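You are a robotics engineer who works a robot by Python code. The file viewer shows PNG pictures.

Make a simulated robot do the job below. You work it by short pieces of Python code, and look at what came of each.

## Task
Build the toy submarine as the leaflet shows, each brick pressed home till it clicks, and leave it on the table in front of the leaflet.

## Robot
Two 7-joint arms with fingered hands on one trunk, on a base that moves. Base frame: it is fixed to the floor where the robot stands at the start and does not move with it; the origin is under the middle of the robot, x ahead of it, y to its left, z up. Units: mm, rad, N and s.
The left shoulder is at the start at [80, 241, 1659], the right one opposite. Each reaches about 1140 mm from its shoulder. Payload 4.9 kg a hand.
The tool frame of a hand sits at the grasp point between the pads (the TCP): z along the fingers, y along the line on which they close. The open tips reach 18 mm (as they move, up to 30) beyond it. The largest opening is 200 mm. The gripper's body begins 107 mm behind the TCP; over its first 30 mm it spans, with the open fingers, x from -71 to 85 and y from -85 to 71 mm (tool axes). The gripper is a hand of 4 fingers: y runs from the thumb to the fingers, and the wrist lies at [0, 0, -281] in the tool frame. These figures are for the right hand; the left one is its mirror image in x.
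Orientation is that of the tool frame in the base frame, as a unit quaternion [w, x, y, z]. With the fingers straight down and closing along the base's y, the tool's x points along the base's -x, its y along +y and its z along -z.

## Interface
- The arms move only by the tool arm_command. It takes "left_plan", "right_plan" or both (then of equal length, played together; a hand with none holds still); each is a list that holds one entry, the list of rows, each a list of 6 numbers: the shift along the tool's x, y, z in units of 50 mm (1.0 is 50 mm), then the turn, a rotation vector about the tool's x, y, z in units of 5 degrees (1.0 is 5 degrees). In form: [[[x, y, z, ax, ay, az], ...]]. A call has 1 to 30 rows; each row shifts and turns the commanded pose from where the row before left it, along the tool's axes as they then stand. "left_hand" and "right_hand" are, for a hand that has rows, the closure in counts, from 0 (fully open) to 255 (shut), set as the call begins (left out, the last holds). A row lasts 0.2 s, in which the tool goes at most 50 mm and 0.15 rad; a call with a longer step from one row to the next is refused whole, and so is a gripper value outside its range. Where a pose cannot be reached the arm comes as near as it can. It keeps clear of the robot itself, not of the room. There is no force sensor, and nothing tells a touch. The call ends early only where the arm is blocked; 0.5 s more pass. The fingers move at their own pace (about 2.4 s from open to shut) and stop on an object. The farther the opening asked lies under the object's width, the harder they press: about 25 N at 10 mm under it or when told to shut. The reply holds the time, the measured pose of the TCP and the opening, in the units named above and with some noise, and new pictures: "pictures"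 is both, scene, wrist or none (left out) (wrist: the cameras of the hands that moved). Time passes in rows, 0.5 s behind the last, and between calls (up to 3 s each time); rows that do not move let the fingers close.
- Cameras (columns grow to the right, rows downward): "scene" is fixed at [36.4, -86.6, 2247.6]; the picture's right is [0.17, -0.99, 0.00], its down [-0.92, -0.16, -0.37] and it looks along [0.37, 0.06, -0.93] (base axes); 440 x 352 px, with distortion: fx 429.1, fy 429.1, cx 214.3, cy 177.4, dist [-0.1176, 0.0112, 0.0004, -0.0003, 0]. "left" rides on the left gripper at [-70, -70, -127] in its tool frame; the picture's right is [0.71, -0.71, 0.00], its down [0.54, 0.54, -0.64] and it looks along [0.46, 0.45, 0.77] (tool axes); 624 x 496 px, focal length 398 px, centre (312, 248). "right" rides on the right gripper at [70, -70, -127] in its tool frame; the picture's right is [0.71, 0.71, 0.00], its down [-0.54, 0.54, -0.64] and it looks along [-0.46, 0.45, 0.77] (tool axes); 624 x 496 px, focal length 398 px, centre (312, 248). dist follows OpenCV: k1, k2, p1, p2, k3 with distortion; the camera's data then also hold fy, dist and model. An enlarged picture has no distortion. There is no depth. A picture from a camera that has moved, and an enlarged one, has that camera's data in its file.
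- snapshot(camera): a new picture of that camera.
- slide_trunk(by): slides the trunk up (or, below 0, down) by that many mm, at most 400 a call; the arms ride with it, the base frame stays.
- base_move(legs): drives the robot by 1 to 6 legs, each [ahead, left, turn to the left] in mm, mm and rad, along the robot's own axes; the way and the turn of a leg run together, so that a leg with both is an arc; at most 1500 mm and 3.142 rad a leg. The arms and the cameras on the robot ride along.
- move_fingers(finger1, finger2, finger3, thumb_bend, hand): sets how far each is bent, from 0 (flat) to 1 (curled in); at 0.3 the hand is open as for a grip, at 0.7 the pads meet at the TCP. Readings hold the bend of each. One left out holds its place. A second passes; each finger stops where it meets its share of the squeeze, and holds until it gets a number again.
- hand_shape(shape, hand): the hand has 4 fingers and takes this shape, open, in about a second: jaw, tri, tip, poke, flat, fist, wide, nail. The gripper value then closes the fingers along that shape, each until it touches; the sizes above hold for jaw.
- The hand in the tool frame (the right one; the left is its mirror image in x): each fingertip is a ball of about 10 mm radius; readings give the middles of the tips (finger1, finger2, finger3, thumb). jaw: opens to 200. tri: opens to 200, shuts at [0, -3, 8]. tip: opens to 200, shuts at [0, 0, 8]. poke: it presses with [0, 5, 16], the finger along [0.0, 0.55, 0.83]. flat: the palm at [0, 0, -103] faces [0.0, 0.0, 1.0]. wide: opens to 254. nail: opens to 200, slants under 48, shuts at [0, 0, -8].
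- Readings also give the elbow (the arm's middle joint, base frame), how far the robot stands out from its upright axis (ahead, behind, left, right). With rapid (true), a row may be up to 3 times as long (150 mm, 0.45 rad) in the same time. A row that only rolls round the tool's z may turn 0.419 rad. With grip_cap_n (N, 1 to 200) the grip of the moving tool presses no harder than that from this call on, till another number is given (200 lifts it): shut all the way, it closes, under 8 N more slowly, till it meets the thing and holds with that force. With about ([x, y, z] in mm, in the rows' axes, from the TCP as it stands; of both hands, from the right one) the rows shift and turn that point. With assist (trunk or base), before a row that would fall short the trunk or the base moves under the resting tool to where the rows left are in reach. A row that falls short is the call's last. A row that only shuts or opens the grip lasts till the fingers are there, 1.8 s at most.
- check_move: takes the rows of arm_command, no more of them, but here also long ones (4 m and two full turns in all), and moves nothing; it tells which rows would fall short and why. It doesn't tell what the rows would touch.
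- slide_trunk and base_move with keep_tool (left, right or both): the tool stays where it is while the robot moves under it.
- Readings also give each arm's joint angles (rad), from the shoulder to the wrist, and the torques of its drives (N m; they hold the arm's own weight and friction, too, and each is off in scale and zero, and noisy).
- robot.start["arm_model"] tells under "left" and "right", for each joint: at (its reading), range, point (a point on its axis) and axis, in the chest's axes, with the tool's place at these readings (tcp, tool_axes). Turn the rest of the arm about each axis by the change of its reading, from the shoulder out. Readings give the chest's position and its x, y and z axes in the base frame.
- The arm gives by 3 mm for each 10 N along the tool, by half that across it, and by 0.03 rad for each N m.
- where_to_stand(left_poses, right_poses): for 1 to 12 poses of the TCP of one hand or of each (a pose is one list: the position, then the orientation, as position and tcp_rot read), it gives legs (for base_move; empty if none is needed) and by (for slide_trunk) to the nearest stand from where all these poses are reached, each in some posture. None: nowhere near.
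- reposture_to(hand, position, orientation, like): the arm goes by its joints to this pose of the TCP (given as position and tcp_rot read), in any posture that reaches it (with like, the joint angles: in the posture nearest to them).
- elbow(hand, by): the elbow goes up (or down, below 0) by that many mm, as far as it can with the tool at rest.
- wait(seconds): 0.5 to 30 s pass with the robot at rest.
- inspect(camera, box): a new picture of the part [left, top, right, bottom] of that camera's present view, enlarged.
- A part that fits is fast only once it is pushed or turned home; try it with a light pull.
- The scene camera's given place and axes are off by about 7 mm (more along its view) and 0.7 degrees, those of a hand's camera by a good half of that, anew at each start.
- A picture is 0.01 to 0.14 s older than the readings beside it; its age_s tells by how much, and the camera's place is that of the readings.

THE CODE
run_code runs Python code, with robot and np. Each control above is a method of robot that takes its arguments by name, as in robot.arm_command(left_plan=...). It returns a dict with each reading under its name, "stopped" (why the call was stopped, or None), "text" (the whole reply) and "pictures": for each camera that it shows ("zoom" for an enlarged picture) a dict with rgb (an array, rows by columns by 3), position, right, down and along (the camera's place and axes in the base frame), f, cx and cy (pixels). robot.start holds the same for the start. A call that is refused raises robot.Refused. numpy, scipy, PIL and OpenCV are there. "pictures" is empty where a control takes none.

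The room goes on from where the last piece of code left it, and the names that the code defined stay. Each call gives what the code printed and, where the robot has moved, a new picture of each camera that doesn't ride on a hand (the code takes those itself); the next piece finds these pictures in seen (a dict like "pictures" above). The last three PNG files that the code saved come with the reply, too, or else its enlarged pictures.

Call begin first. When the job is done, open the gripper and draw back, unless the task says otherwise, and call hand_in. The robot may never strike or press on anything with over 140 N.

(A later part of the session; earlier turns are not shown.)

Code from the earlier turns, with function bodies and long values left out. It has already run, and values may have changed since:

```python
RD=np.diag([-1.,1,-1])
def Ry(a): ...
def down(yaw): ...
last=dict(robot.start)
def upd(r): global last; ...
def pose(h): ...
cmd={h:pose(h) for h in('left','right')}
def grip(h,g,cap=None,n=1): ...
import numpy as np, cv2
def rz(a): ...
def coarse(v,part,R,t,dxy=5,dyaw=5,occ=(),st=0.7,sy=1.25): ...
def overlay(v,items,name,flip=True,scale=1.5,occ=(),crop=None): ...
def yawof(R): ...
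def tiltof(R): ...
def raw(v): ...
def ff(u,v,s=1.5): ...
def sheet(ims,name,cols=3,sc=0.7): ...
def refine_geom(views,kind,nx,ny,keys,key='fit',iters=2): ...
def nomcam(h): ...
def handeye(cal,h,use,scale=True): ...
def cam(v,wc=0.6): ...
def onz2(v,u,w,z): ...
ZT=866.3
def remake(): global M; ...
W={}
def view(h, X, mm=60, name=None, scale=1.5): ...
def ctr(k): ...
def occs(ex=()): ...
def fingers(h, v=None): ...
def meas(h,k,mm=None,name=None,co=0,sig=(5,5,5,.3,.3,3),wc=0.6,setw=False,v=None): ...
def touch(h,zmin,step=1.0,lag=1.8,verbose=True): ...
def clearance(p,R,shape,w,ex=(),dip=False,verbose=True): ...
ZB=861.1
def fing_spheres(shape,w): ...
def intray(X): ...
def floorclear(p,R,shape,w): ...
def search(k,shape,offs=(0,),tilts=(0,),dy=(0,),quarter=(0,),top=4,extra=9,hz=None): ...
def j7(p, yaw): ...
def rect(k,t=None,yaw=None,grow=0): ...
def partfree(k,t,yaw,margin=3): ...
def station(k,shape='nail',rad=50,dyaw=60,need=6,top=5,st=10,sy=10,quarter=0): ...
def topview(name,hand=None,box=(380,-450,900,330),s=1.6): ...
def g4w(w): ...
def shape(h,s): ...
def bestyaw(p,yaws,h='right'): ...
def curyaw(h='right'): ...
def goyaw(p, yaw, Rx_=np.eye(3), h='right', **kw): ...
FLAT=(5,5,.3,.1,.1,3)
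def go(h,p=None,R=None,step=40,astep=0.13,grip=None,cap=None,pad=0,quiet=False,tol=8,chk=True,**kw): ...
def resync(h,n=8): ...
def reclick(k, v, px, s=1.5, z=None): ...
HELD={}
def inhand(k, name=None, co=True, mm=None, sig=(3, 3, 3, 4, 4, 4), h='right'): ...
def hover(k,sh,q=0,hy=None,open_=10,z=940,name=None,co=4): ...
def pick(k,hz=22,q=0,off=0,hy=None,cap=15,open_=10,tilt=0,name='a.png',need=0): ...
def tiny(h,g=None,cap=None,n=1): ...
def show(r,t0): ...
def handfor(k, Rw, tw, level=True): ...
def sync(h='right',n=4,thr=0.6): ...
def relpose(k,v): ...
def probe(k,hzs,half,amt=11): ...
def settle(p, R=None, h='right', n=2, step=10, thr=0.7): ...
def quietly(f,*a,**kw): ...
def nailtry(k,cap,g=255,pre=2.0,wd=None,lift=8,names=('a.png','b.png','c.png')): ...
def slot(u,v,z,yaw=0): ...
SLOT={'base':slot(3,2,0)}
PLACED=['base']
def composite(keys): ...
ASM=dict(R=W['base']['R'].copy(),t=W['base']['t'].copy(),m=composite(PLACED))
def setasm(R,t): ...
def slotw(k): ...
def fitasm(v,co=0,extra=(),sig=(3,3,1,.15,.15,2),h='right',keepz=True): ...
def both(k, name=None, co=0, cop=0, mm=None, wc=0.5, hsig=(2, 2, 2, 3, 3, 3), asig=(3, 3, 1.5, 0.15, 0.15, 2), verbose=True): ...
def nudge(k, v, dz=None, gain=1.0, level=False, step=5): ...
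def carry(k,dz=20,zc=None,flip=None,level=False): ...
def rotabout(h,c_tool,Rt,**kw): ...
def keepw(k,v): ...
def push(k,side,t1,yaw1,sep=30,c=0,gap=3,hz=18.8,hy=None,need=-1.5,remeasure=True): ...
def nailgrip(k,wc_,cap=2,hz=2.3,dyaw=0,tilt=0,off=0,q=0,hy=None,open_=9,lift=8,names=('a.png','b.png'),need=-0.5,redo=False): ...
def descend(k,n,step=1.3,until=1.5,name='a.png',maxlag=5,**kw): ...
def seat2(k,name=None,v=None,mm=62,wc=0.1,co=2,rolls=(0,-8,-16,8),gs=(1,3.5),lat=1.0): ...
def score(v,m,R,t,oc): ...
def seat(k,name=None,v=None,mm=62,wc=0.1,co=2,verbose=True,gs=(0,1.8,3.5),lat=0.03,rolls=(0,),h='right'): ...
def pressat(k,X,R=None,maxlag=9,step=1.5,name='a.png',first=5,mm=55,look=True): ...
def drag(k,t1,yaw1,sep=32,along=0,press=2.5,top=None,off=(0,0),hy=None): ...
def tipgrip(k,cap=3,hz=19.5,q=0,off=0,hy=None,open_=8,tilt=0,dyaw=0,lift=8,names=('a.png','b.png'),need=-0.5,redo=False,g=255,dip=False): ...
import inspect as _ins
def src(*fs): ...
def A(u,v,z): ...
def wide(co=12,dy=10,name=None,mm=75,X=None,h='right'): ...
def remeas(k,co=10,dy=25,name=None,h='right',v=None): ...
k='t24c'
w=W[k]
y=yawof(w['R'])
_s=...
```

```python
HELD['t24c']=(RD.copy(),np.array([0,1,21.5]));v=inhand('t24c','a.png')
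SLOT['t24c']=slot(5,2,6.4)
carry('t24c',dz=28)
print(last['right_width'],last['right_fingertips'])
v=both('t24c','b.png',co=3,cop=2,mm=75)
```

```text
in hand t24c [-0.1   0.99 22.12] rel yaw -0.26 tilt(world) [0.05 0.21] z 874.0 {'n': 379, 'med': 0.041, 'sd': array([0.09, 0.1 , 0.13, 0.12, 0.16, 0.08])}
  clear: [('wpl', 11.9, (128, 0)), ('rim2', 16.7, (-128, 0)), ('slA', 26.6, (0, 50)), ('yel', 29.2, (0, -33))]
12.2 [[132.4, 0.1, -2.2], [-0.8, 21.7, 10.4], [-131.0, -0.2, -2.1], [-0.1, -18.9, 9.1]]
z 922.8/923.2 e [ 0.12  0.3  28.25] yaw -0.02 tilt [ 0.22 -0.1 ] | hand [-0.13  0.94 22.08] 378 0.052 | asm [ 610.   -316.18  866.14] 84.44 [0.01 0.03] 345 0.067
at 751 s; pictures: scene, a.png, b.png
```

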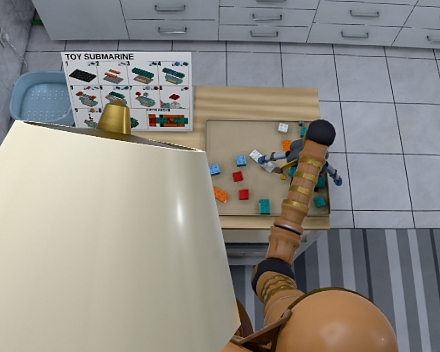

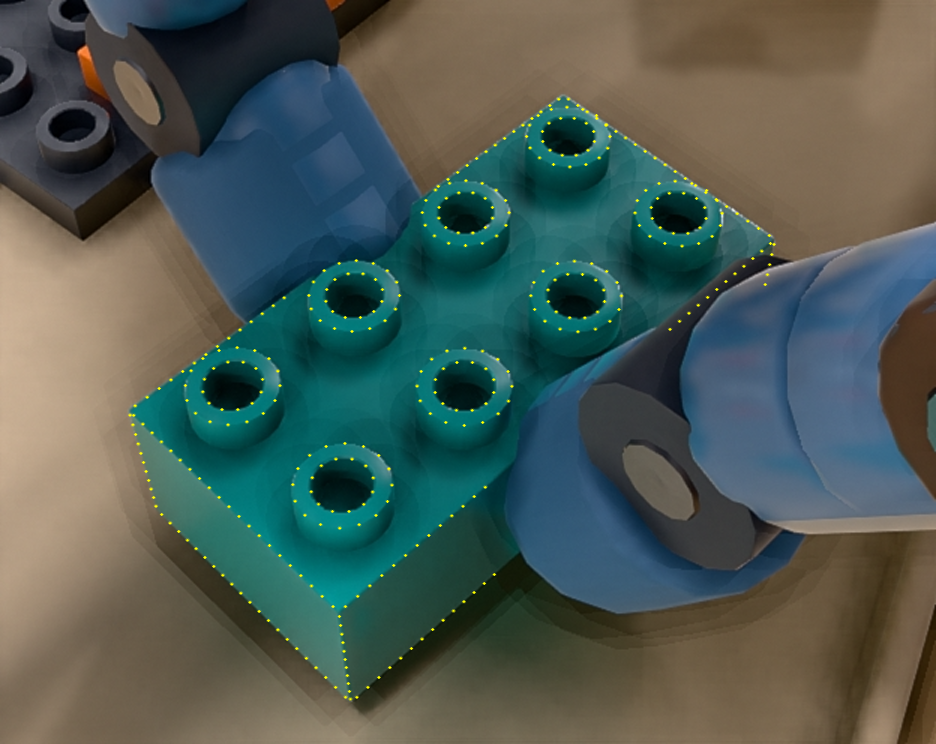

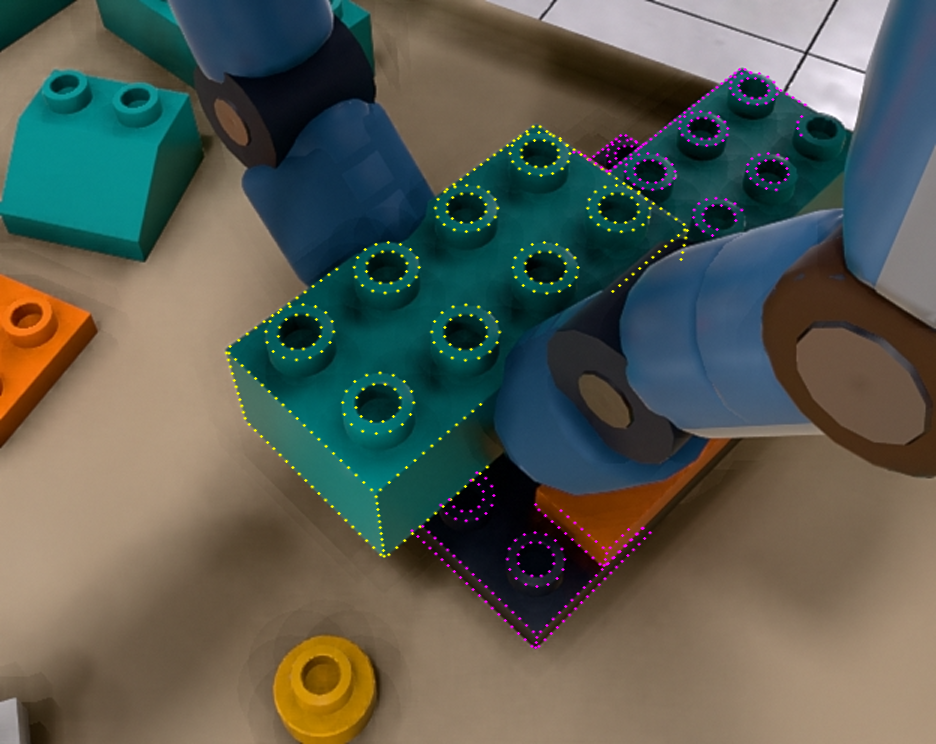

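```python
def aim(k,v,dz,bias=(0,0),name=None,tries=2,tol=0.45,**kw):
    # bring the held part to (bias, dz) from its slot, checking by the camera
    for i in range(tries):
        vv=dict(v);vv['e']=v['e']-np.r_[bias,0];nudge(k,vv,dz=dz,gain=1.0 if i==0 else 0.8);v=both(k,name,co=1.5,cop=1.0,wc=0.2,**kw)
        if abs(v['e'][:2]-bias).max()<tol and abs(v['ey'])<0.6:break
    return v
v=aim('t24c',v,22,(1.2,0));v=aim('t24c',v,13,(1.0,0));v=aim('t24c',v,8,(0.4,0),'a.png')
```

```text
z 916.6/917.1 e [ 0.79 -0.17 22.57] yaw -0.04 tilt [ 0.24 -0.12] | hand [-0.14  0.95 22.07] 375 0.043 | asm [ 610.19 -316.23  866.19] 84.44 [-0.03 -0.03] 327 0.073
z 907.0/906.9 e [ 1.54 -0.23 12.28] yaw -0.11 tilt [ 0.31 -0.05] | hand [-0.12  0.89 22.  ] 368 0.051 | asm [ 609.68 -316.58  866.71] 84.47 [-0.03 -0.04] 289 0.067
z 907.7/908.6 e [ 0.9   0.47 13.23] yaw -0.10 tilt [ 0.27 -0.01] | hand [-0.12  0.86 21.97] 367 0.052 | asm [ 610.48 -315.92  866.93] 84.45 [-0.01 -0.04] 290 0.067
z 902.5/902.5 e [ 0.58 -0.33  8.89] yaw -0.11 tilt [ 0.33 -0.04] | hand [-0.12  0.87 21.94] 370 0.052 | asm [ 610.3  -315.72  865.61] 84.45 [ 0.01 -0.12] 316 0.07
at 754 s; pictures: scene, a.png
```

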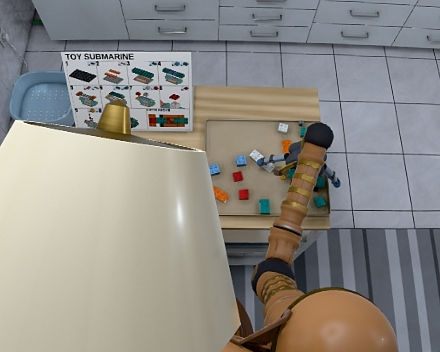

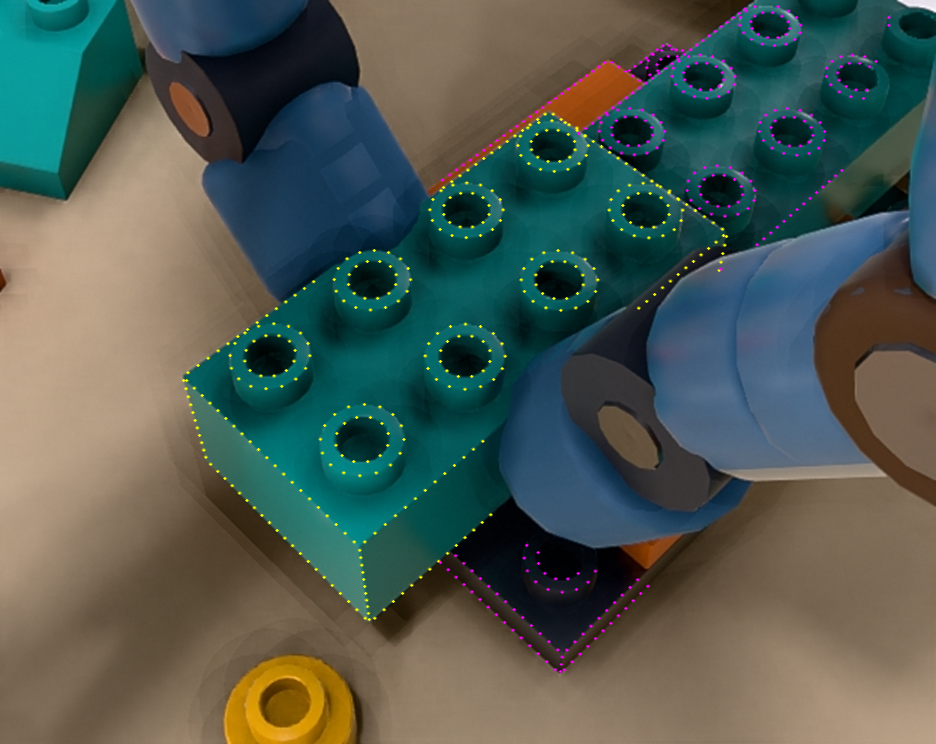

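```python
v=descend('t24c',5,step=1.5,until=3.6,maxlag=3);print(last['right_width'],last['right_fingertips'])
```

```text
z 901.0/902.2 e [ 0.55 -0.22  7.3 ] yaw -0.05 tilt [ 0.16 -0.12] | hand [-0.1   0.88 21.93] 368 0.05 | asm [ 610.05 -316.02  865.97] 84.39 [-0.04 -0.  ] 312 0.074
z 899.5/900.8 e [0.62 0.23 5.84] yaw 0.01 tilt [ 0.2  -0.04] | hand [-0.12  0.91 21.98] 371 0.057 | asm [ 610.25 -316.46  866.28] 84.42 [-0.04 -0.02] 311 0.075
z 898.0/899.2 e [ 0.6  -0.33  4.79] yaw -0.84 tilt [-0.03  0.3 ] | hand [-0.44  0.78 21.92] 366 0.056 | asm [ 609.52 -315.74  865.91] 84.38 [-0.01 -0.01] 299 0.069
z 896.5/899.0 e [ 0.48 -0.34  4.56] yaw -0.54 tilt [-0.18  0.18] | hand [-0.31  0.71 21.86] 368 0.054 | asm [ 609.24 -316.15  865.84] 84.38 [-0.05  0.  ] 300 0.07
z 895.0/898.8 e [ 0.37 -0.36  4.39] yaw -0.32 tilt [-0.53  0.1 ] | hand [-0.21  0.53 21.77] 369 0.063 | asm [ 609.24 -316.09  865.72] 84.40 [-0.02  0.01] 308 0.075
12.4 [[132.4, 0.1, -2.2], [-0.3, 21.6, 10.0], [-131.0, -0.2, -2.1], [-0.1, -18.9, 9.1]]
at 757 s; pictures: scene, a.png
```

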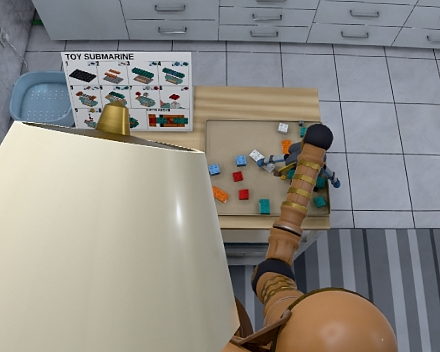

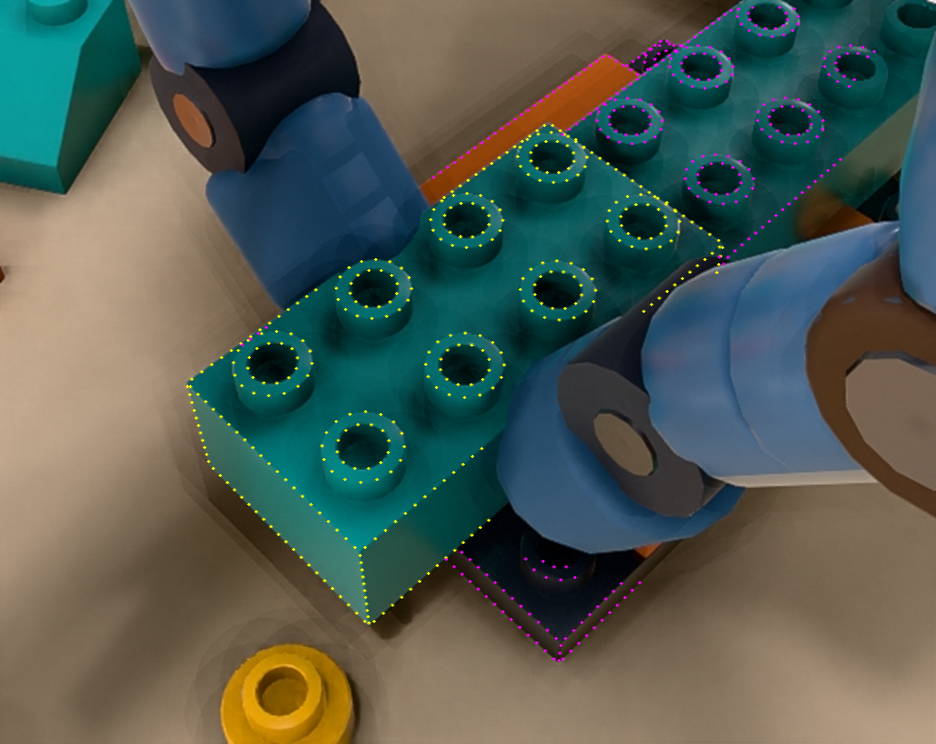

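```python
go('right',cmd['right'][0]+[0,0,3.2],quiet=True,pad=1)
t0=last['time_s'];r=grip('right',g4w(44),cap=3,n=5);show(r,t0)
v=seat('t24c','a.png',lat=0.5,mm=70,gs=(1,3))
go('right',cmd['right'][0]+[0,0,30],step=6,pad=1,quiet=True)
v=seat('t24c','b.png',lat=0.5,mm=70)
```

```text
t 2.2 w 43.7 f2 (32.4 8.5) th (-32.1 8.1) f1 (144 -12) z 898.7
t24c z 898.2/898.7 e [0.06 0.07 3.9 ] yaw -0.05 tilt [-0.95  0.57] 427 0.067 sc 0.98 | asm [ 609.92 -316.26  866.62] 84.46 [-0.05  0.01] 584 0.085
t24c z 928.2/929.2 e [-0.03  0.09  3.81] yaw -0.05 tilt [-0.68  0.6 ] 382 0.059 sc 0.99 | asm [ 609.58 -316.02  866.36] 84.45 [-0.02 -0.08] 570 0.078
at 761 s; pictures: scene, a.png, b.png
```

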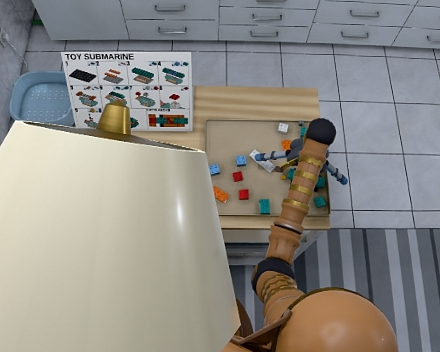

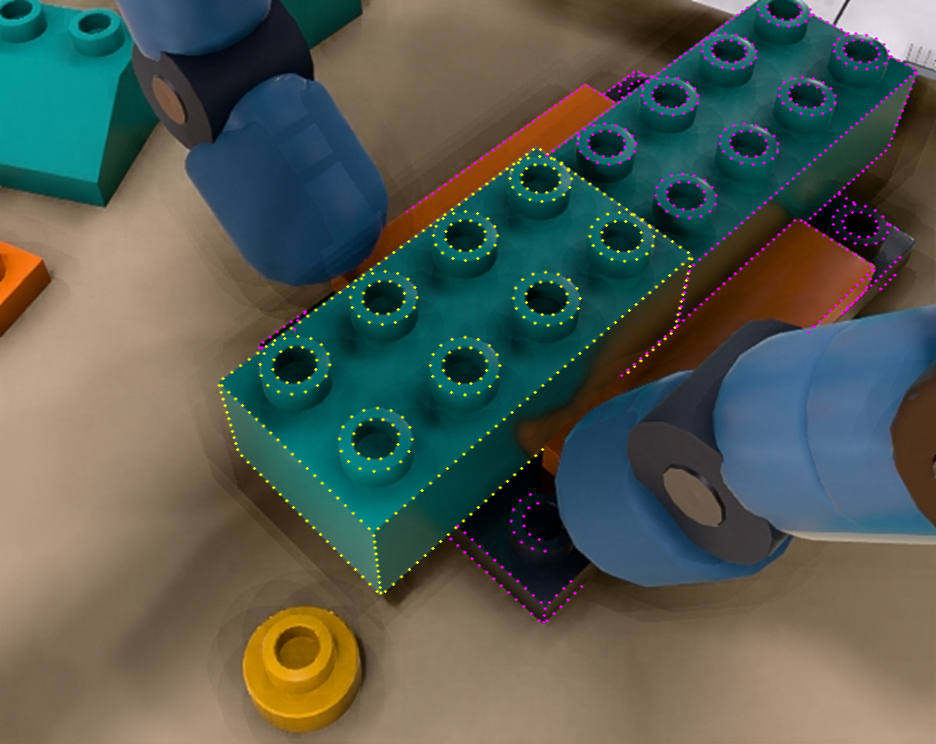

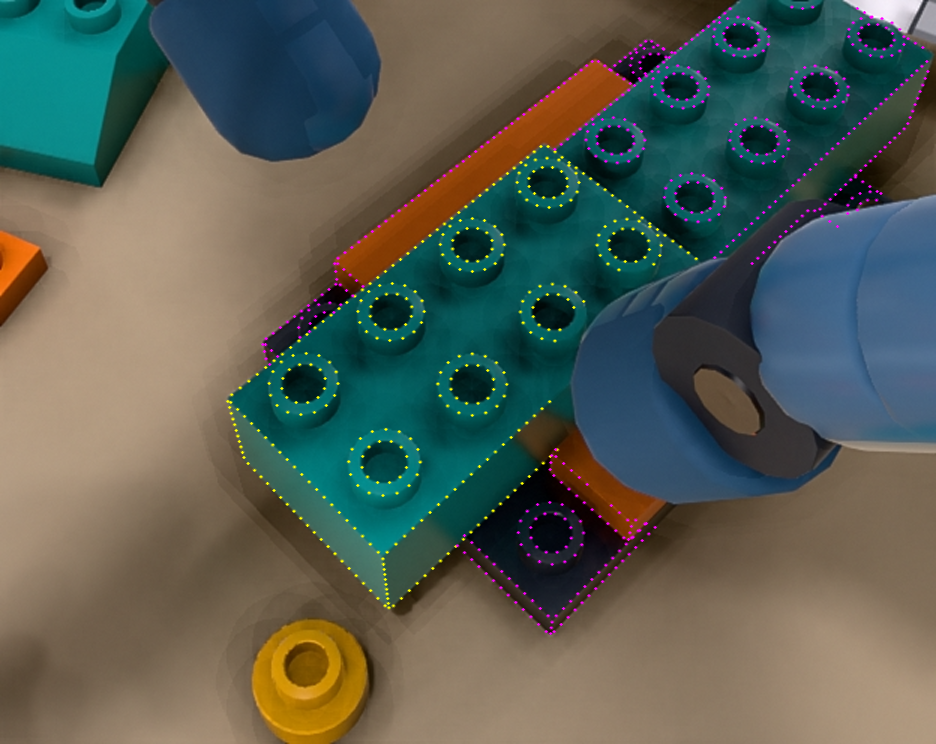

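```python
def pressu(k,u,z,v_=2,along=0,wd=12,maxlag=7,name='a.png',hy=None,cap=1,zc=None,first=6):
    X=A(u,v_,z);ay=yawof(ASM['R'])+along+90;cy=curyaw()
    if hy is None:hy=min([ay+180*n for n in range(-3,3) if abs(j7(X,ay+180*n))<2.6],key=lambda y:abs(y-cy))
    zc=zc or X[2]+18+20;p0=cmd['right'][0]
    if p0[2]<zc-1:go('right',[p0[0],p0[1],zc],step=10,quiet=True)
    shape('right','tip');goyaw([X[0],X[1],zc],hy,grip=g4w(wd),cap=cap,pad=3,quiet=True,astep=0.14);grip('right',g4w(wd),cap=cap,n=3);print('w',last['right_width'])
    pressat(k,X,maxlag=maxlag,first=first,name=name);show(last,0)
    go('right',cmd['right'][0]+[0,0,14],quiet=True,step=8);grip('right',g4w(70),cap=3,n=4)
def done(k):
    if k not in PLACED:PLACED.append(k)
    ASM['m']=composite(PLACED);setasm(ASM['R'],ASM['t']);HELD.clear()
pressu('t24c',4.5,25.6+3.2,first=7)
done('t24c');wide(co=8,dy=6);v=seat('t24c','b.png',mm=70)
```

```text
w 13.0
press 5.5/6.1 4.0/5.8 2.5/3.8 1.0/3.8 -0.5/3.7 -2.0/2.7 -3.5/2.9 -5.0/1.9 -6.5/0.0 -8.0/-0.2 torques 16.89 5.94
  t 774.6 w 12.5 f2 (16.3 7.1) th (-15.7 7.6) f1 (144 -13) z 920.2
asm [ 609.72 -315.71  866.7 ] 84.40 [0.05 0.15] 1028 0.106 sc 0.96
t24c z 933.1/934.0 e [0.01 0.01 0.94] yaw -0.03 tilt [ 0.1  -1.58] 374 0.05 sc 0.96 | asm [ 609.59 -315.03  866.87] 84.52 [0.04 0.02] 384 0.053
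at 777 s; pictures: scene, a.png, b.png
```

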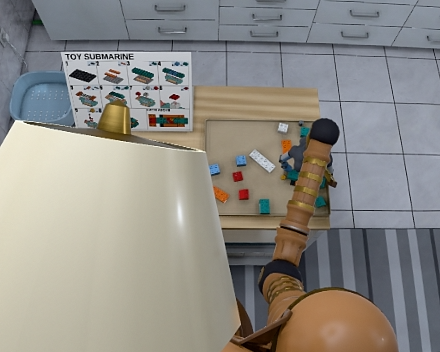

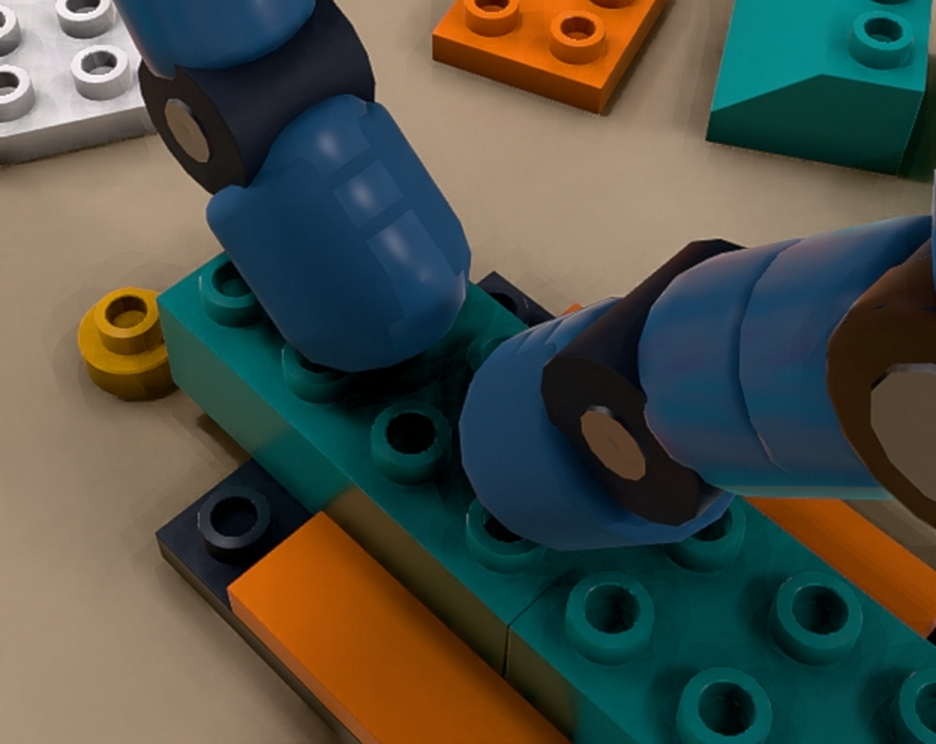

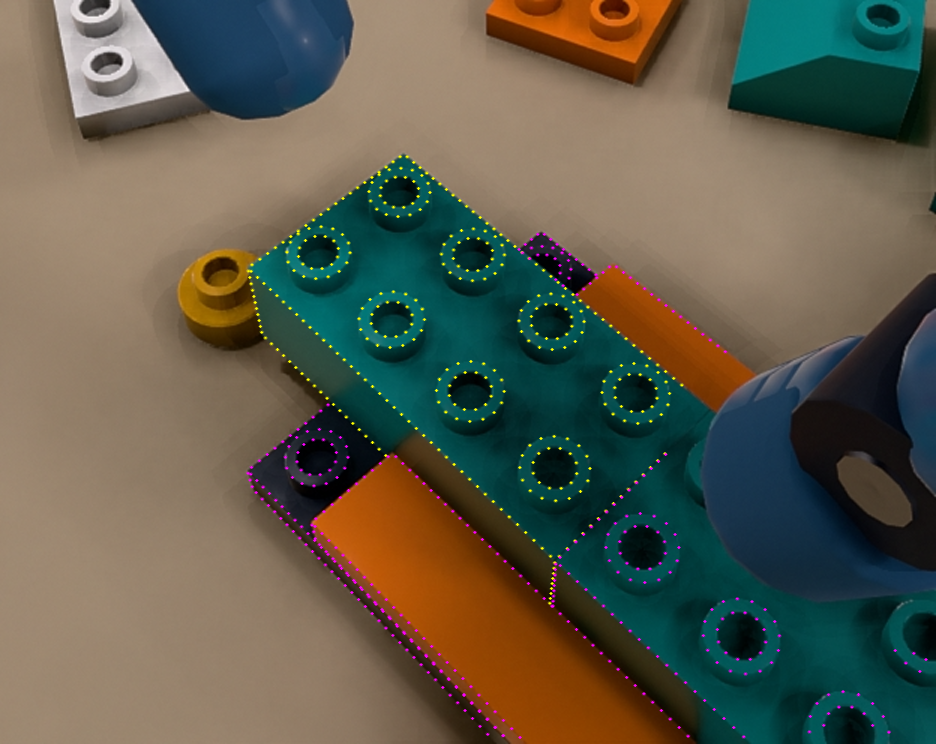

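```python
pressu('t24c',5.5,25.6+3.2,first=5,maxlag=10)
wide(co=4,dy=3);v=seat('t24c','b.png',mm=70);v=seat('t24a',mm=70)
```

```text
w 12.8
press 3.5/4.2 2.0/1.9 0.5/1.7 -1.0/1.6 -2.5/0.2 -4.0/0.1 -5.5/-0.2 -7.0/-0.1 -8.5/-1.2 -10.0/-0.9 -11.5/-0.9 torques 12.58 2.78
  t 788.9 w 11.4 f2 (16.6 8.2) th (-16.8 9.1) f1 (145 -13) z 919.6
asm [ 610.3  -315.84  866.77] 84.48 [-0.14  0.06] 1010 0.076 sc 0.98
t24c z 933.1/933.7 e [-0.   -0.   -0.12] yaw 0.03 tilt [0.15 0.37] 327 0.056 sc 0.97 | asm [ 610.16 -315.36  867.  ] 84.52 [-0.02  0.04] 361 0.054
t24a z 933.1/933.7 e [-0.01  0.   -0.06] yaw -0.09 tilt [-0.06 -0.23] 270 0.069 sc 0.99 | asm [ 610.12 -315.37  867.09] 84.51 [-0.19  0.13] 689 0.069
at 792 s; pictures: scene, a.png, b.png
```

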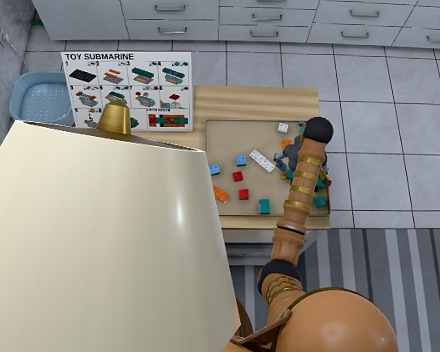

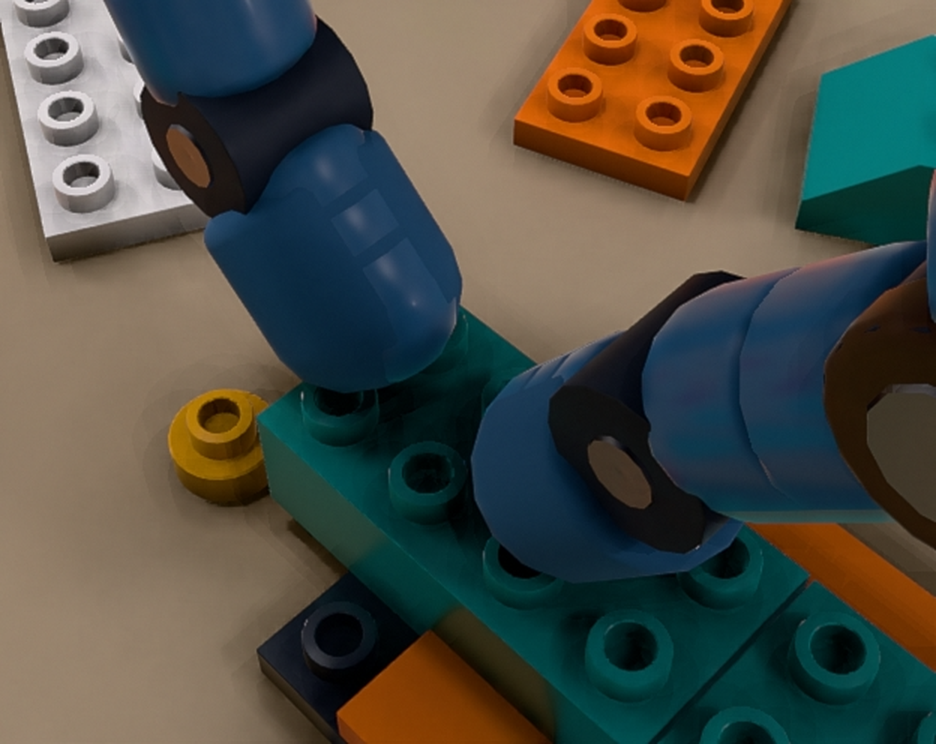

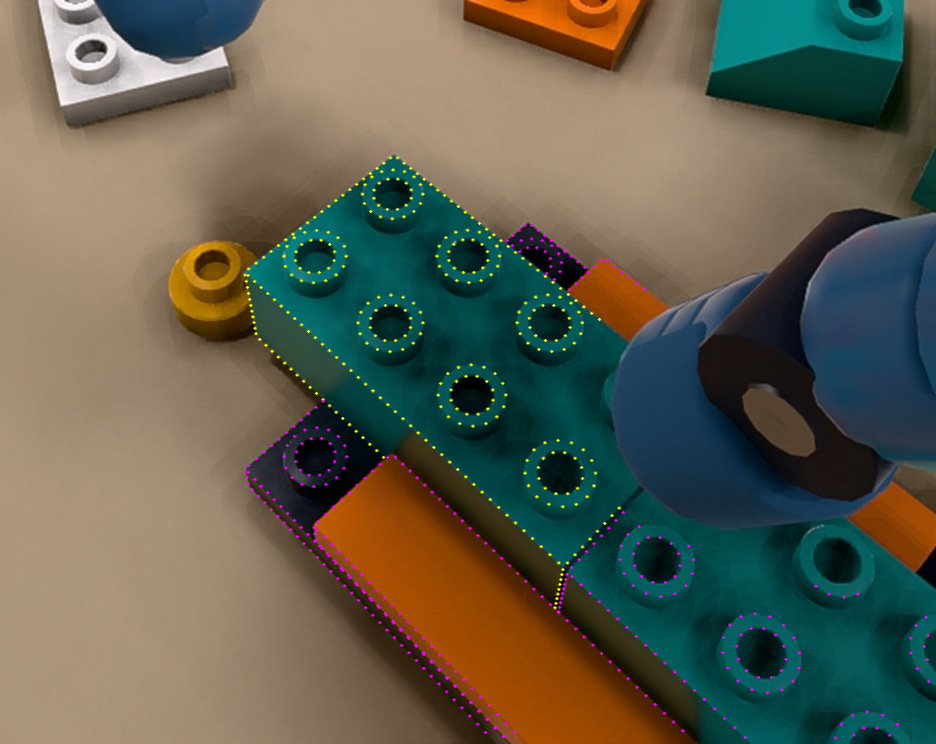

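```python
pressu('t24c',4.5,25.6+3.2,first=4,maxlag=11,name='a.png')
v=seat('t24c',mm=70)
pressu('t24a',1.5,25.6+3.2,first=4,maxlag=11,name='a.png')
wide(co=4,dy=3);v=seat('t24a','b.png',mm=70);v=seat('t24c',mm=70)
```

```text
w 13.5
press 2.5/2.0 1.0/1.4 -0.5/1.0 -2.0/0.9 -3.5/0.9 -5.0/0.9 -6.5/0.5 -8.0/0.6 -9.5/1.5 torques 13.58 3.2
  t 802.8 w 11.8 f2 (15.7 7.8) th (-15.7 9.7) f1 (146 -13) z 919.6
t24c z 933.1/931.0 e [ 0.   -0.   -0.12] yaw 0.02 tilt [ 0.2  -0.05] 379 0.046 sc 0.97 | asm [ 609.83 -315.22  865.92] 84.51 [-0.01 -0.01] 378 0.05
w 10.9
press 2.5/2.9 1.0/1.0 -0.5/0.6 -2.0/1.6 -3.5/0.0 -5.0/-0.3 -6.5/-0.2 -8.0/1.9 -9.5/0.8 -11.0/1.1 torques 13.14 2.24
  t 819.1 w 12.7 f2 (17.4 8.7) th (-16.3 7.6) f1 (146 -13) z 920.5
asm [ 611.31 -315.34  866.31] 84.48 [0.03 0.08] 1098 0.055 sc 0.98
t24a z 933.1/934.5 e [-0. -0. -0.] yaw 0.01 tilt [-0.06  0.04] 348 0.049 sc 0.97 | asm [ 611.12 -315.12  867.06] 84.48 [0.05 0.09] 753 0.056
t24c z 933.1/934.5 e [ 0.    0.   -0.11] yaw -0.03 tilt [0.17 0.14] 279 0.058 sc 0.99 | asm [ 611.18 -315.06  866.97] 84.51 [0.09 0.03] 566 0.042
at 822 s; pictures: scene, a.png, b.png
```

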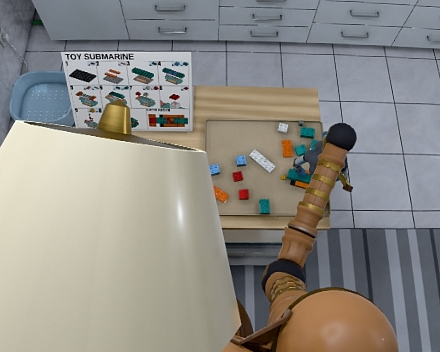

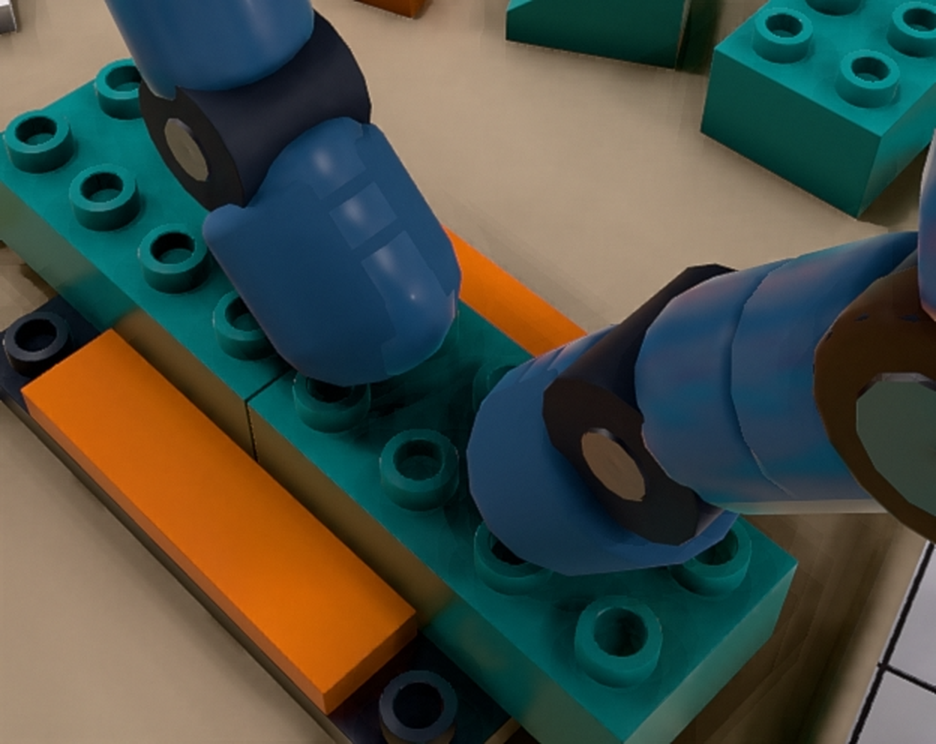

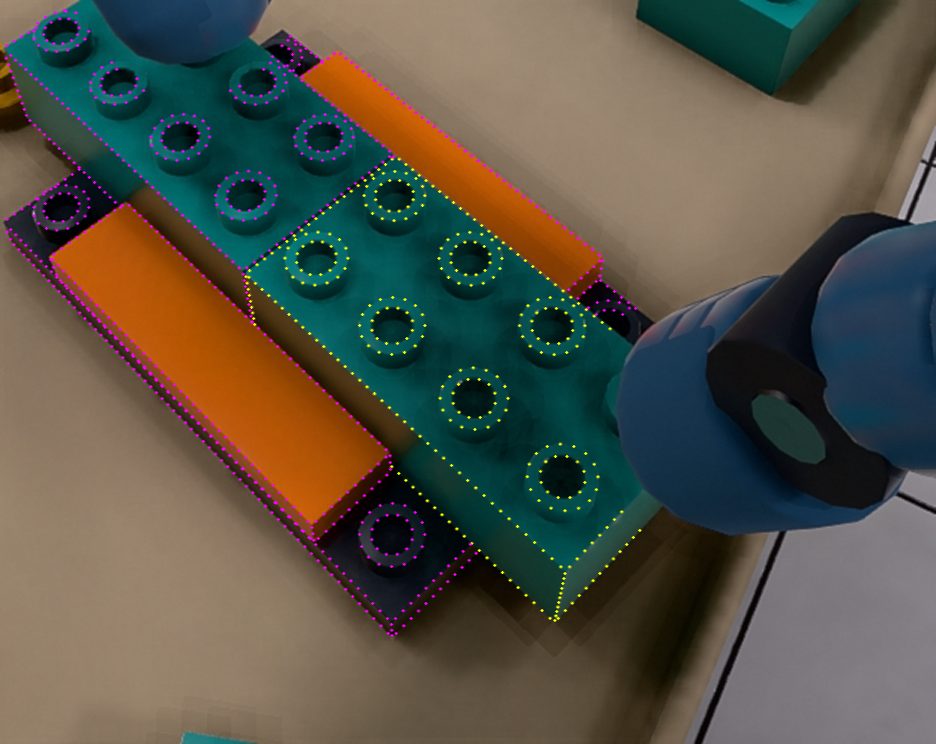

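```python
def search2(k,shape='tip',offs=(0,),tilts=(0,),dy=(0,),quarter=(0,),top=3,extra=8,hz=21,dip=True):
    w=W[k];m=M[w['ty']];res=[]
    for q in quarter:
      for o in offs:
        for tl in tilts:
          for d in dy:
            R=down(yawof(w['R'])+q+d)@Ry(tl);p=w['t']+rz(yawof(w['R'])+q)@[o,0,hz];wd=(m['ny'] if q%180==0 else m['nx'])*16+extra
            c=min(clearance(p,R,shape,wd,ex=[k],verbose=False,dip=dip),floorclear(p,R,shape,wd)+2)
            res.append((min(c,7)-0.15*abs(o)-0.4*abs(tl)-0.15*abs(d),c,q,o,tl,d,p,R,wd))
    res.sort(key=lambda r:-r[0])
    for r in res[:top]:print(k,'c %.1f q %s off %s tilt %s dyaw %s'%r[1:6],end='');clearance(r[6],r[7],shape,r[8],ex=[k],dip=dip)
    return res[0]
for k in ['blueA','blueB']:search2(k,quarter=(0,90),dy=(0,-5,5,-10,10),tilts=(0,-3,3))
```

```text
blueA c 8.4 q 0 off 0 tilt 0 dyaw -10  clear: [('oplA', 8.4, (0, -41)), ('blueB', 9.5, (-128, 0)), ('rim0', 11.3, (0, 32)), ('wpl', 18.1, (-136, 0))]
blueA c 6.3 q 0 off 0 tilt -3 dyaw 0  clear: [('blueB', 6.3, (-128, 0)), ('rim0', 6.5, (0, 32)), ('oplA', 12.1, (0, -41)), ('wpl', 14.3, (-136, 0))]
blueA c 7.3 q 0 off 0 tilt -3 dyaw -5  clear: [('blueB', 7.3, (-128, 0)), ('rim0', 9.0, (0, 32)), ('oplA', 10.1, (0, -41)), ('wpl', 17.7, (-136, 0))]
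blueB c 0.6 q 0 off 0 tilt 0 dyaw 10  clear: [('redpl', 0.6, (0, -32)), ('rim0', 3.0, (128, 0)), ('blueA', 3.4, (128, 0)), ('oplB', 15.5, (-136, 0))]
blueB c -1.6 q 0 off 0 tilt 0 dyaw 5  clear: [('redpl', -1.6, (0, -32)), ('rim0', 3.3, (128, 0)), ('blueA', 3.4, (128, 0)), ('oplB', 13.5, (-136, 0))]
blueB c 0.4 q 0 off 0 tilt 3 dyaw 10  clear: [('redpl', 0.4, (0, -32)), ('blueA', 5.4, (128, 0)), ('rim0', 9.7, (128, 0)), ('oplB', 11.9, (-136, 0))]
at 822 s; pictures: none, as the robot has not moved
```

```python
go('right',cmd['right'][0]*[1,1,0]+[0,0,955],quiet=True,step=15)
tipgrip('blueA',cap=3,hz=21,dyaw=-7,dip=True,need=1)
```

```text
blueA [581.42   0.28 865.73] yaw -63.71 tilt [-0.02  0.  ] 219 0.075 [0.14 0.06 0.24]
  clear: [('blueB', 5.7, (-128, 0)), ('rim0', 9.2, (0, 32)), ('oplA', 9.9, (0, -41)), ('wpl', 14.0, (-136, 0))]
before [ 0.06  0.35 20.95]
  t 0.0 w 40.3 f2 (29.9 7.9) th (-30.1 8.4) f1 (146 -13) z 888.7
  t 1.6 w 25.9 f2 (24.6 9.1) th (-23.0 8.3) f1 (132 -3) z 889.2
  t 2.3 w 25.9 f2 (24.6 9.1) th (-23.0 8.3) f1 (135 -3) z 889.2
  t 3.0 w 25.9 f2 (24.6 9.1) th (-23.0 8.3) f1 (135 -3) z 889.2
closed [-0.04  0.57 21.37] [-0.25  0.29]
  t 4.3 w 24.3 f2 (24.0 9.5) th (-23.0 8.8) f1 (135 -3) z 895.9
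in hand blueA [-0.08  0.59 22.  ] rel yaw 5.68 tilt(world) [-0.01 -0.35] z 873.6 {'n': 217, 'med': 0.053, 'sd': array([0.21, 0.09, 0.24, 0.21, 0.26, 0.16])}
  t 5.8 w 24.3 f2 (24.0 9.5) th (-23.0 8.8) f1 (135 -3) z 895.9
in hand blueA [-0.05  0.54 21.92] rel yaw 5.72 tilt(world) [-0.04 -0.36] z 873.7 {'n': 220, 'med': 0.055, 'sd': array([0.21, 0.09, 0.24, 0.21, 0.26, 0.16])}
at 834 s; pictures: scene, a.png, b.png
```

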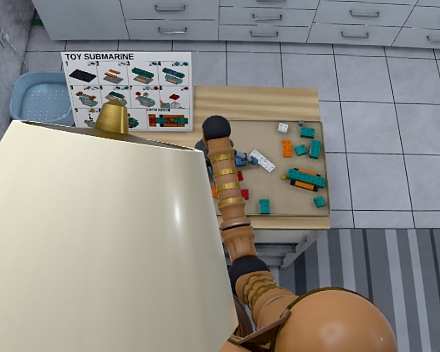

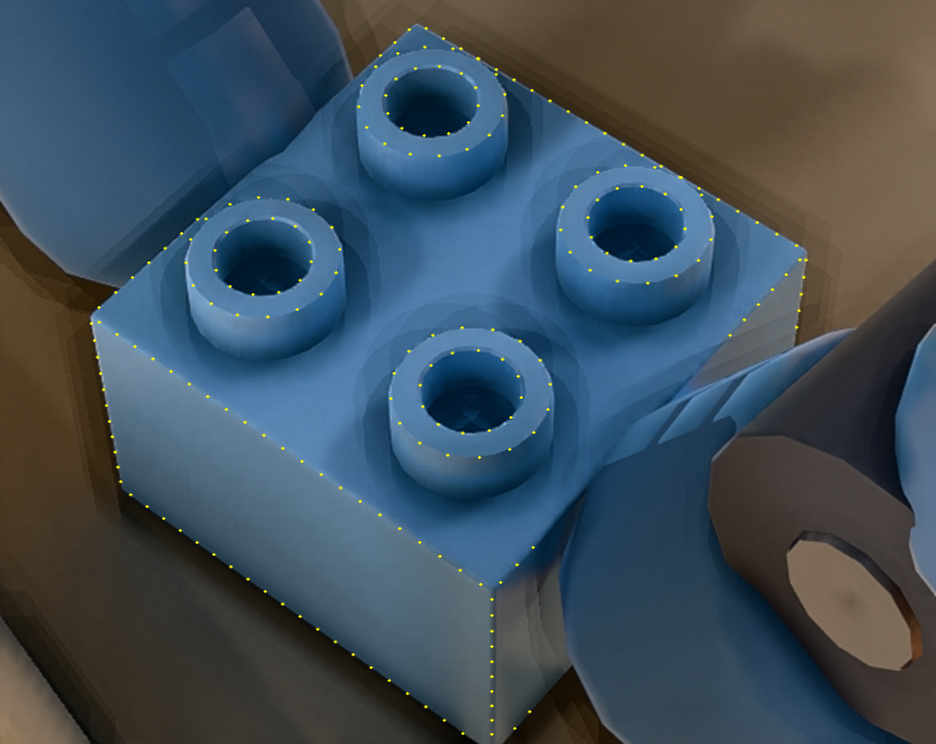

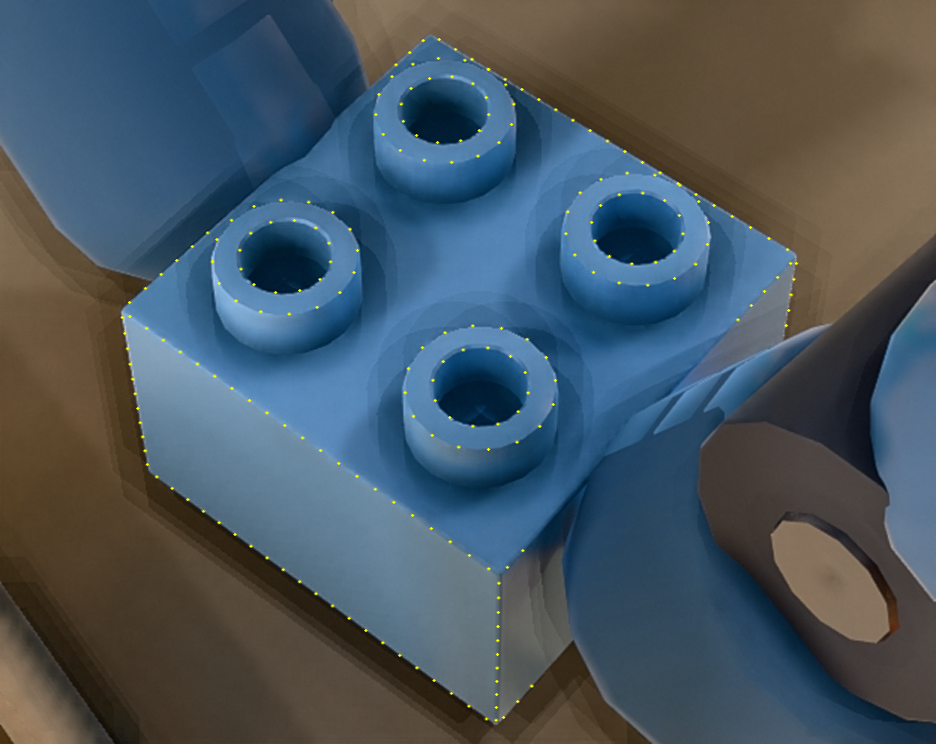

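```python
SLOT['blueA']=slot(2,2,25.6)
carry('blueA',dz=20,zc=950);print(last['right_width'])
v=both('blueA',co=3,cop=2,mm=70)
v=aim('blueA',v,8,(0,0),'a.png')
```

```text
clear: [('wpl', 30.1, (128, 0)), ('slB', 33.3, (0, -42)), ('t24b', 39.7, (0, 42)), ('rim2', 42.1, (0, 33))]
24.4
z 933.8/935.0 e [ 0.01 -0.52 20.27] yaw 1.23 tilt [ 0.01 -0.01] | hand [ 0.25  0.52 21.97] 218 0.065 | asm [ 610.66 -314.69  866.1 ] 84.48 [-0.04  0.13] 576 0.061
z 921.5/922.5 e [-0.35  0.52  8.63] yaw 0.06 tilt [-0.27  0.61] | hand [ 0.32  0.4  21.54] 217 0.064 | asm [ 610.77 -314.72  866.88] 84.47 [0.05 0.07] 517 0.061
z 920.9/921.2 e [-0.88  0.47  7.5 ] yaw -1.83 tilt [-0.17  0.78] | hand [-0.27  0.32 21.49] 222 0.062 | asm [ 610.54 -314.86  866.75] 84.43 [0.05 0.1 ] 520 0.064
at 843 s; pictures: scene, a.png
```

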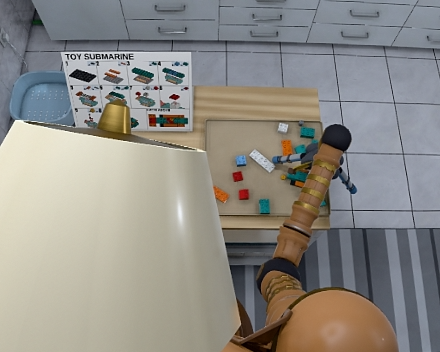

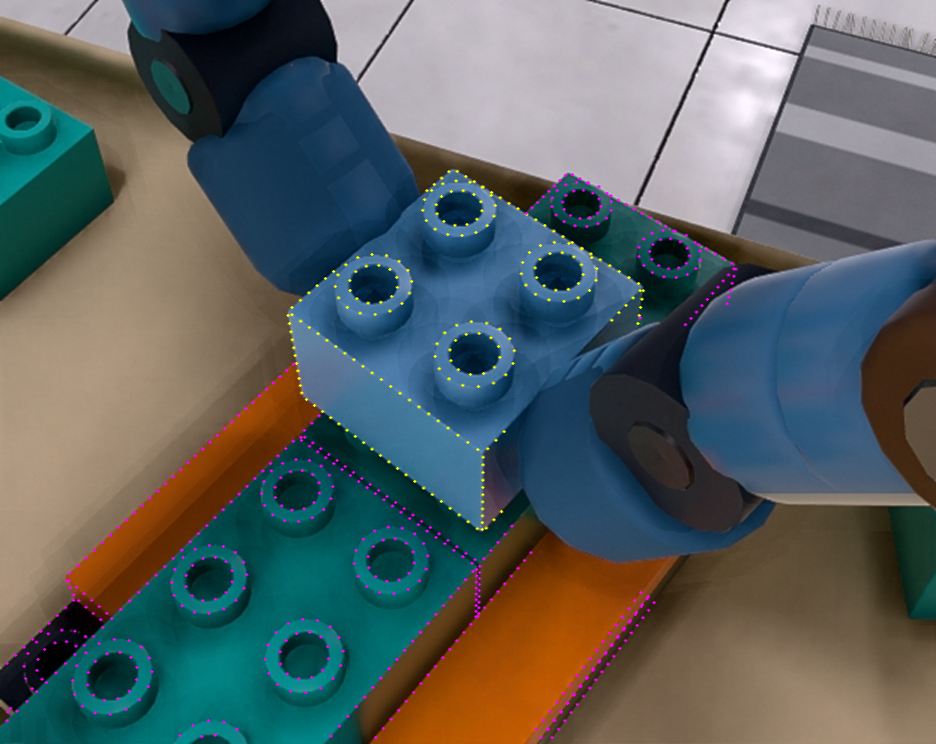

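```python
upd(robot.wait(seconds=2));v=both('blueA',co=1.5,cop=1.5,wc=0.2)
v=aim('blueA',v,6.5,(0,0),tries=3)
if abs(v['e'][:2]).max()<0.8 and abs(v['ey'])<1.5:
    v=descend('blueA',8,step=1.5,until=0.4,maxlag=5)
print(last['right_width'],last['right_fingertips'])
```

```text
z 920.9/921.4 e [-0.58  0.23  7.67] yaw -0.80 tilt [-0.28  0.69] | hand [ 0.05  0.36 21.54] 219 0.069 | asm [ 610.49 -314.84  866.68] 84.44 [0.03 0.13] 515 0.069
z 919.7/918.5 e [ 0.27 -0.08  5.87] yaw -0.27 tilt [-0.19  0.35] | hand [ 0.08  0.3  21.45] 218 0.065 | asm [ 610.51 -315.08  866.13] 84.54 [0.02 0.06] 530 0.065
z 918.2/917.8 e [ 0.75 -0.17  4.63] yaw -0.26 tilt [-0.18  0.39] | hand [ 0.04  0.37 21.53] 218 0.07 | asm [ 610.26 -314.9   866.18] 84.55 [0.09 0.05] 525 0.069
z 916.7/917.9 e [0.3  0.26 4.08] yaw -0.00 tilt [-0.12  0.11] | hand [ 0.2   0.14 21.22] 218 0.059 | asm [ 610.98 -315.28  866.33] 84.49 [0.07 0.05] 524 0.067
z 915.2/916.8 e [0.29 0.25 3.84] yaw 0.00 tilt [-0.12  0.23] | hand [ 0.22 -0.1  20.79] 219 0.055 | asm [ 610.36 -314.93  866.05] 84.47 [0.04 0.11] 526 0.065
z 913.7/916.4 e [0.29 0.21 3.77] yaw 0.03 tilt [-0.47  0.49] | hand [ 0.03  0.16 20.53] 222 0.068 | asm [ 610.37 -314.95  865.88] 84.46 [0.03 0.12] 526 0.064
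z 912.2/915.7 e [0.26 0.21 3.59] yaw 0.04 tilt [-0.4   0.32] | hand [ 0.17  0.08 19.85] 219 0.065 | asm [ 611.44 -314.2   865.96] 84.42 [0.08 0.06] 523 0.061
z 910.7/914.0 e [0.26 0.17 3.48] yaw 0.04 tilt [-0.36  0.63] | hand [ 0.27 -0.1  18.38] 226 0.066 | asm [ 611.11 -314.25  865.53] 84.45 [0.08 0.04] 526 0.059
z 909.2/912.7 e [0.24 0.16 3.48] yaw 0.03 tilt [-0.23  0.68] | hand [ 0.25  0.09 16.97] 234 0.068 | asm [ 611.58 -314.67  866.32] 84.41 [0.08 0.04] 534 0.066
z 907.7/910.0 e [0.22 0.12 3.42] yaw -0.01 tilt [-0.2   0.66] | hand [ 0.12  0.19 15.04] 245 0.055 | asm [ 610.27 -315.4   865.91] 84.43 [0.01 0.06] 528 0.071
25.4 [[134.6, -0.2, -3.0], [1.3, 24.1, 7.9], [-136.7, -0.7, -4.4], [-0.2, -23.0, 8.8]]
at 850 s; pictures: scene, a.png
```

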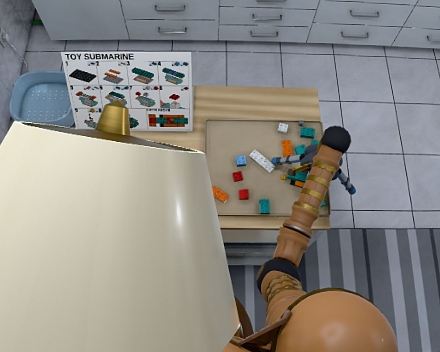

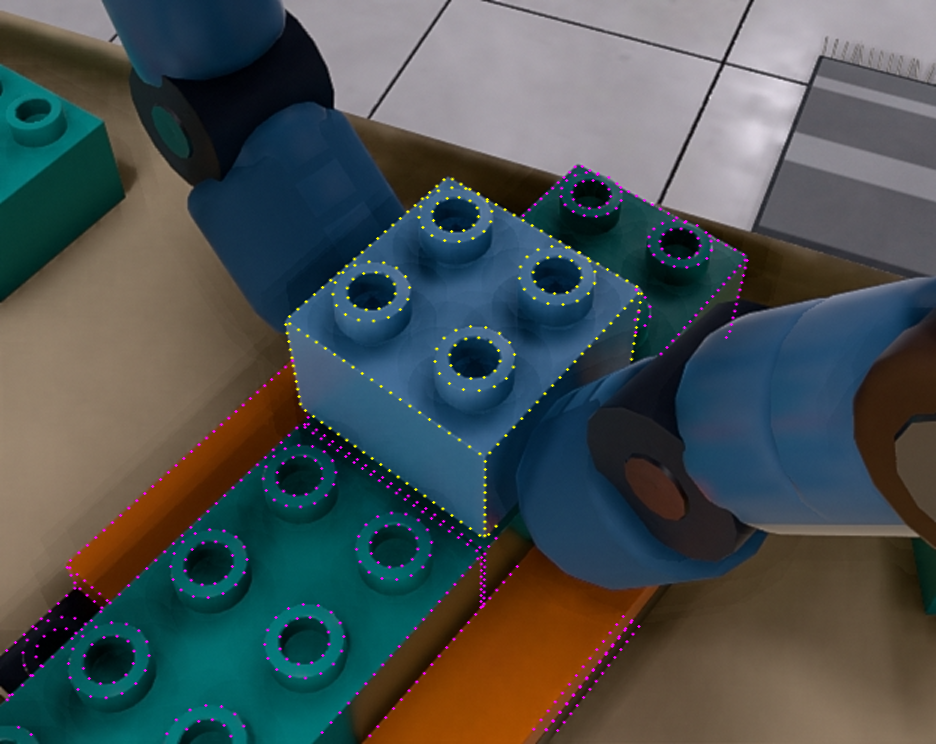

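```python
def letgo(k,wd=None,up=32,name=None):
    m=M[W[k]['ty']];lag=pose('right')[0][2]-cmd['right'][0][2]
    if lag>1.5:go('right',cmd['right'][0]+[0,0,lag-1],quiet=True,pad=1)
    r=grip('right',g4w(wd or m['ny']*16+12),cap=3,n=5);show(r,0)
    go('right',cmd['right'][0]+[0,0,up],step=6,pad=1,quiet=True)
    return seat(k,name,lat=0.5,mm=65,gs=(1,3.5))
v=letgo('blueA',up=40,name='a.png')
for wd in (12,9,7):
    r=grip('right',g4w(wd),cap=1,n=5);show(r,0)
```

```text
t 852.3 w 41.9 f2 (32.1 8.6) th (-31.9 8.9) f1 (145 -12) z 909.3
blueA z 949.0/950.6 e [0.3  0.18 3.57] yaw 0.02 tilt [-0.21  0.49] 233 0.057 sc 0.97 | asm [ 611.07 -314.5   867.64] 84.26 [-0.    0.12] 590 0.062
  t 856.5 w 13.1 f2 (15.8 8.7) th (-16.3 7.2) f1 (147 -14) z 950.4
  t 862.5 w 13.2 f2 (15.4 7.0) th (-14.8 8.1) f1 (141 -10) z 950.4
  t 864.6 w 7.7 f2 (12.9 8.4) th (-13.7 7.6) f1 (143 -10) z 950.4
at 865 s; pictures: scene, a.png
```

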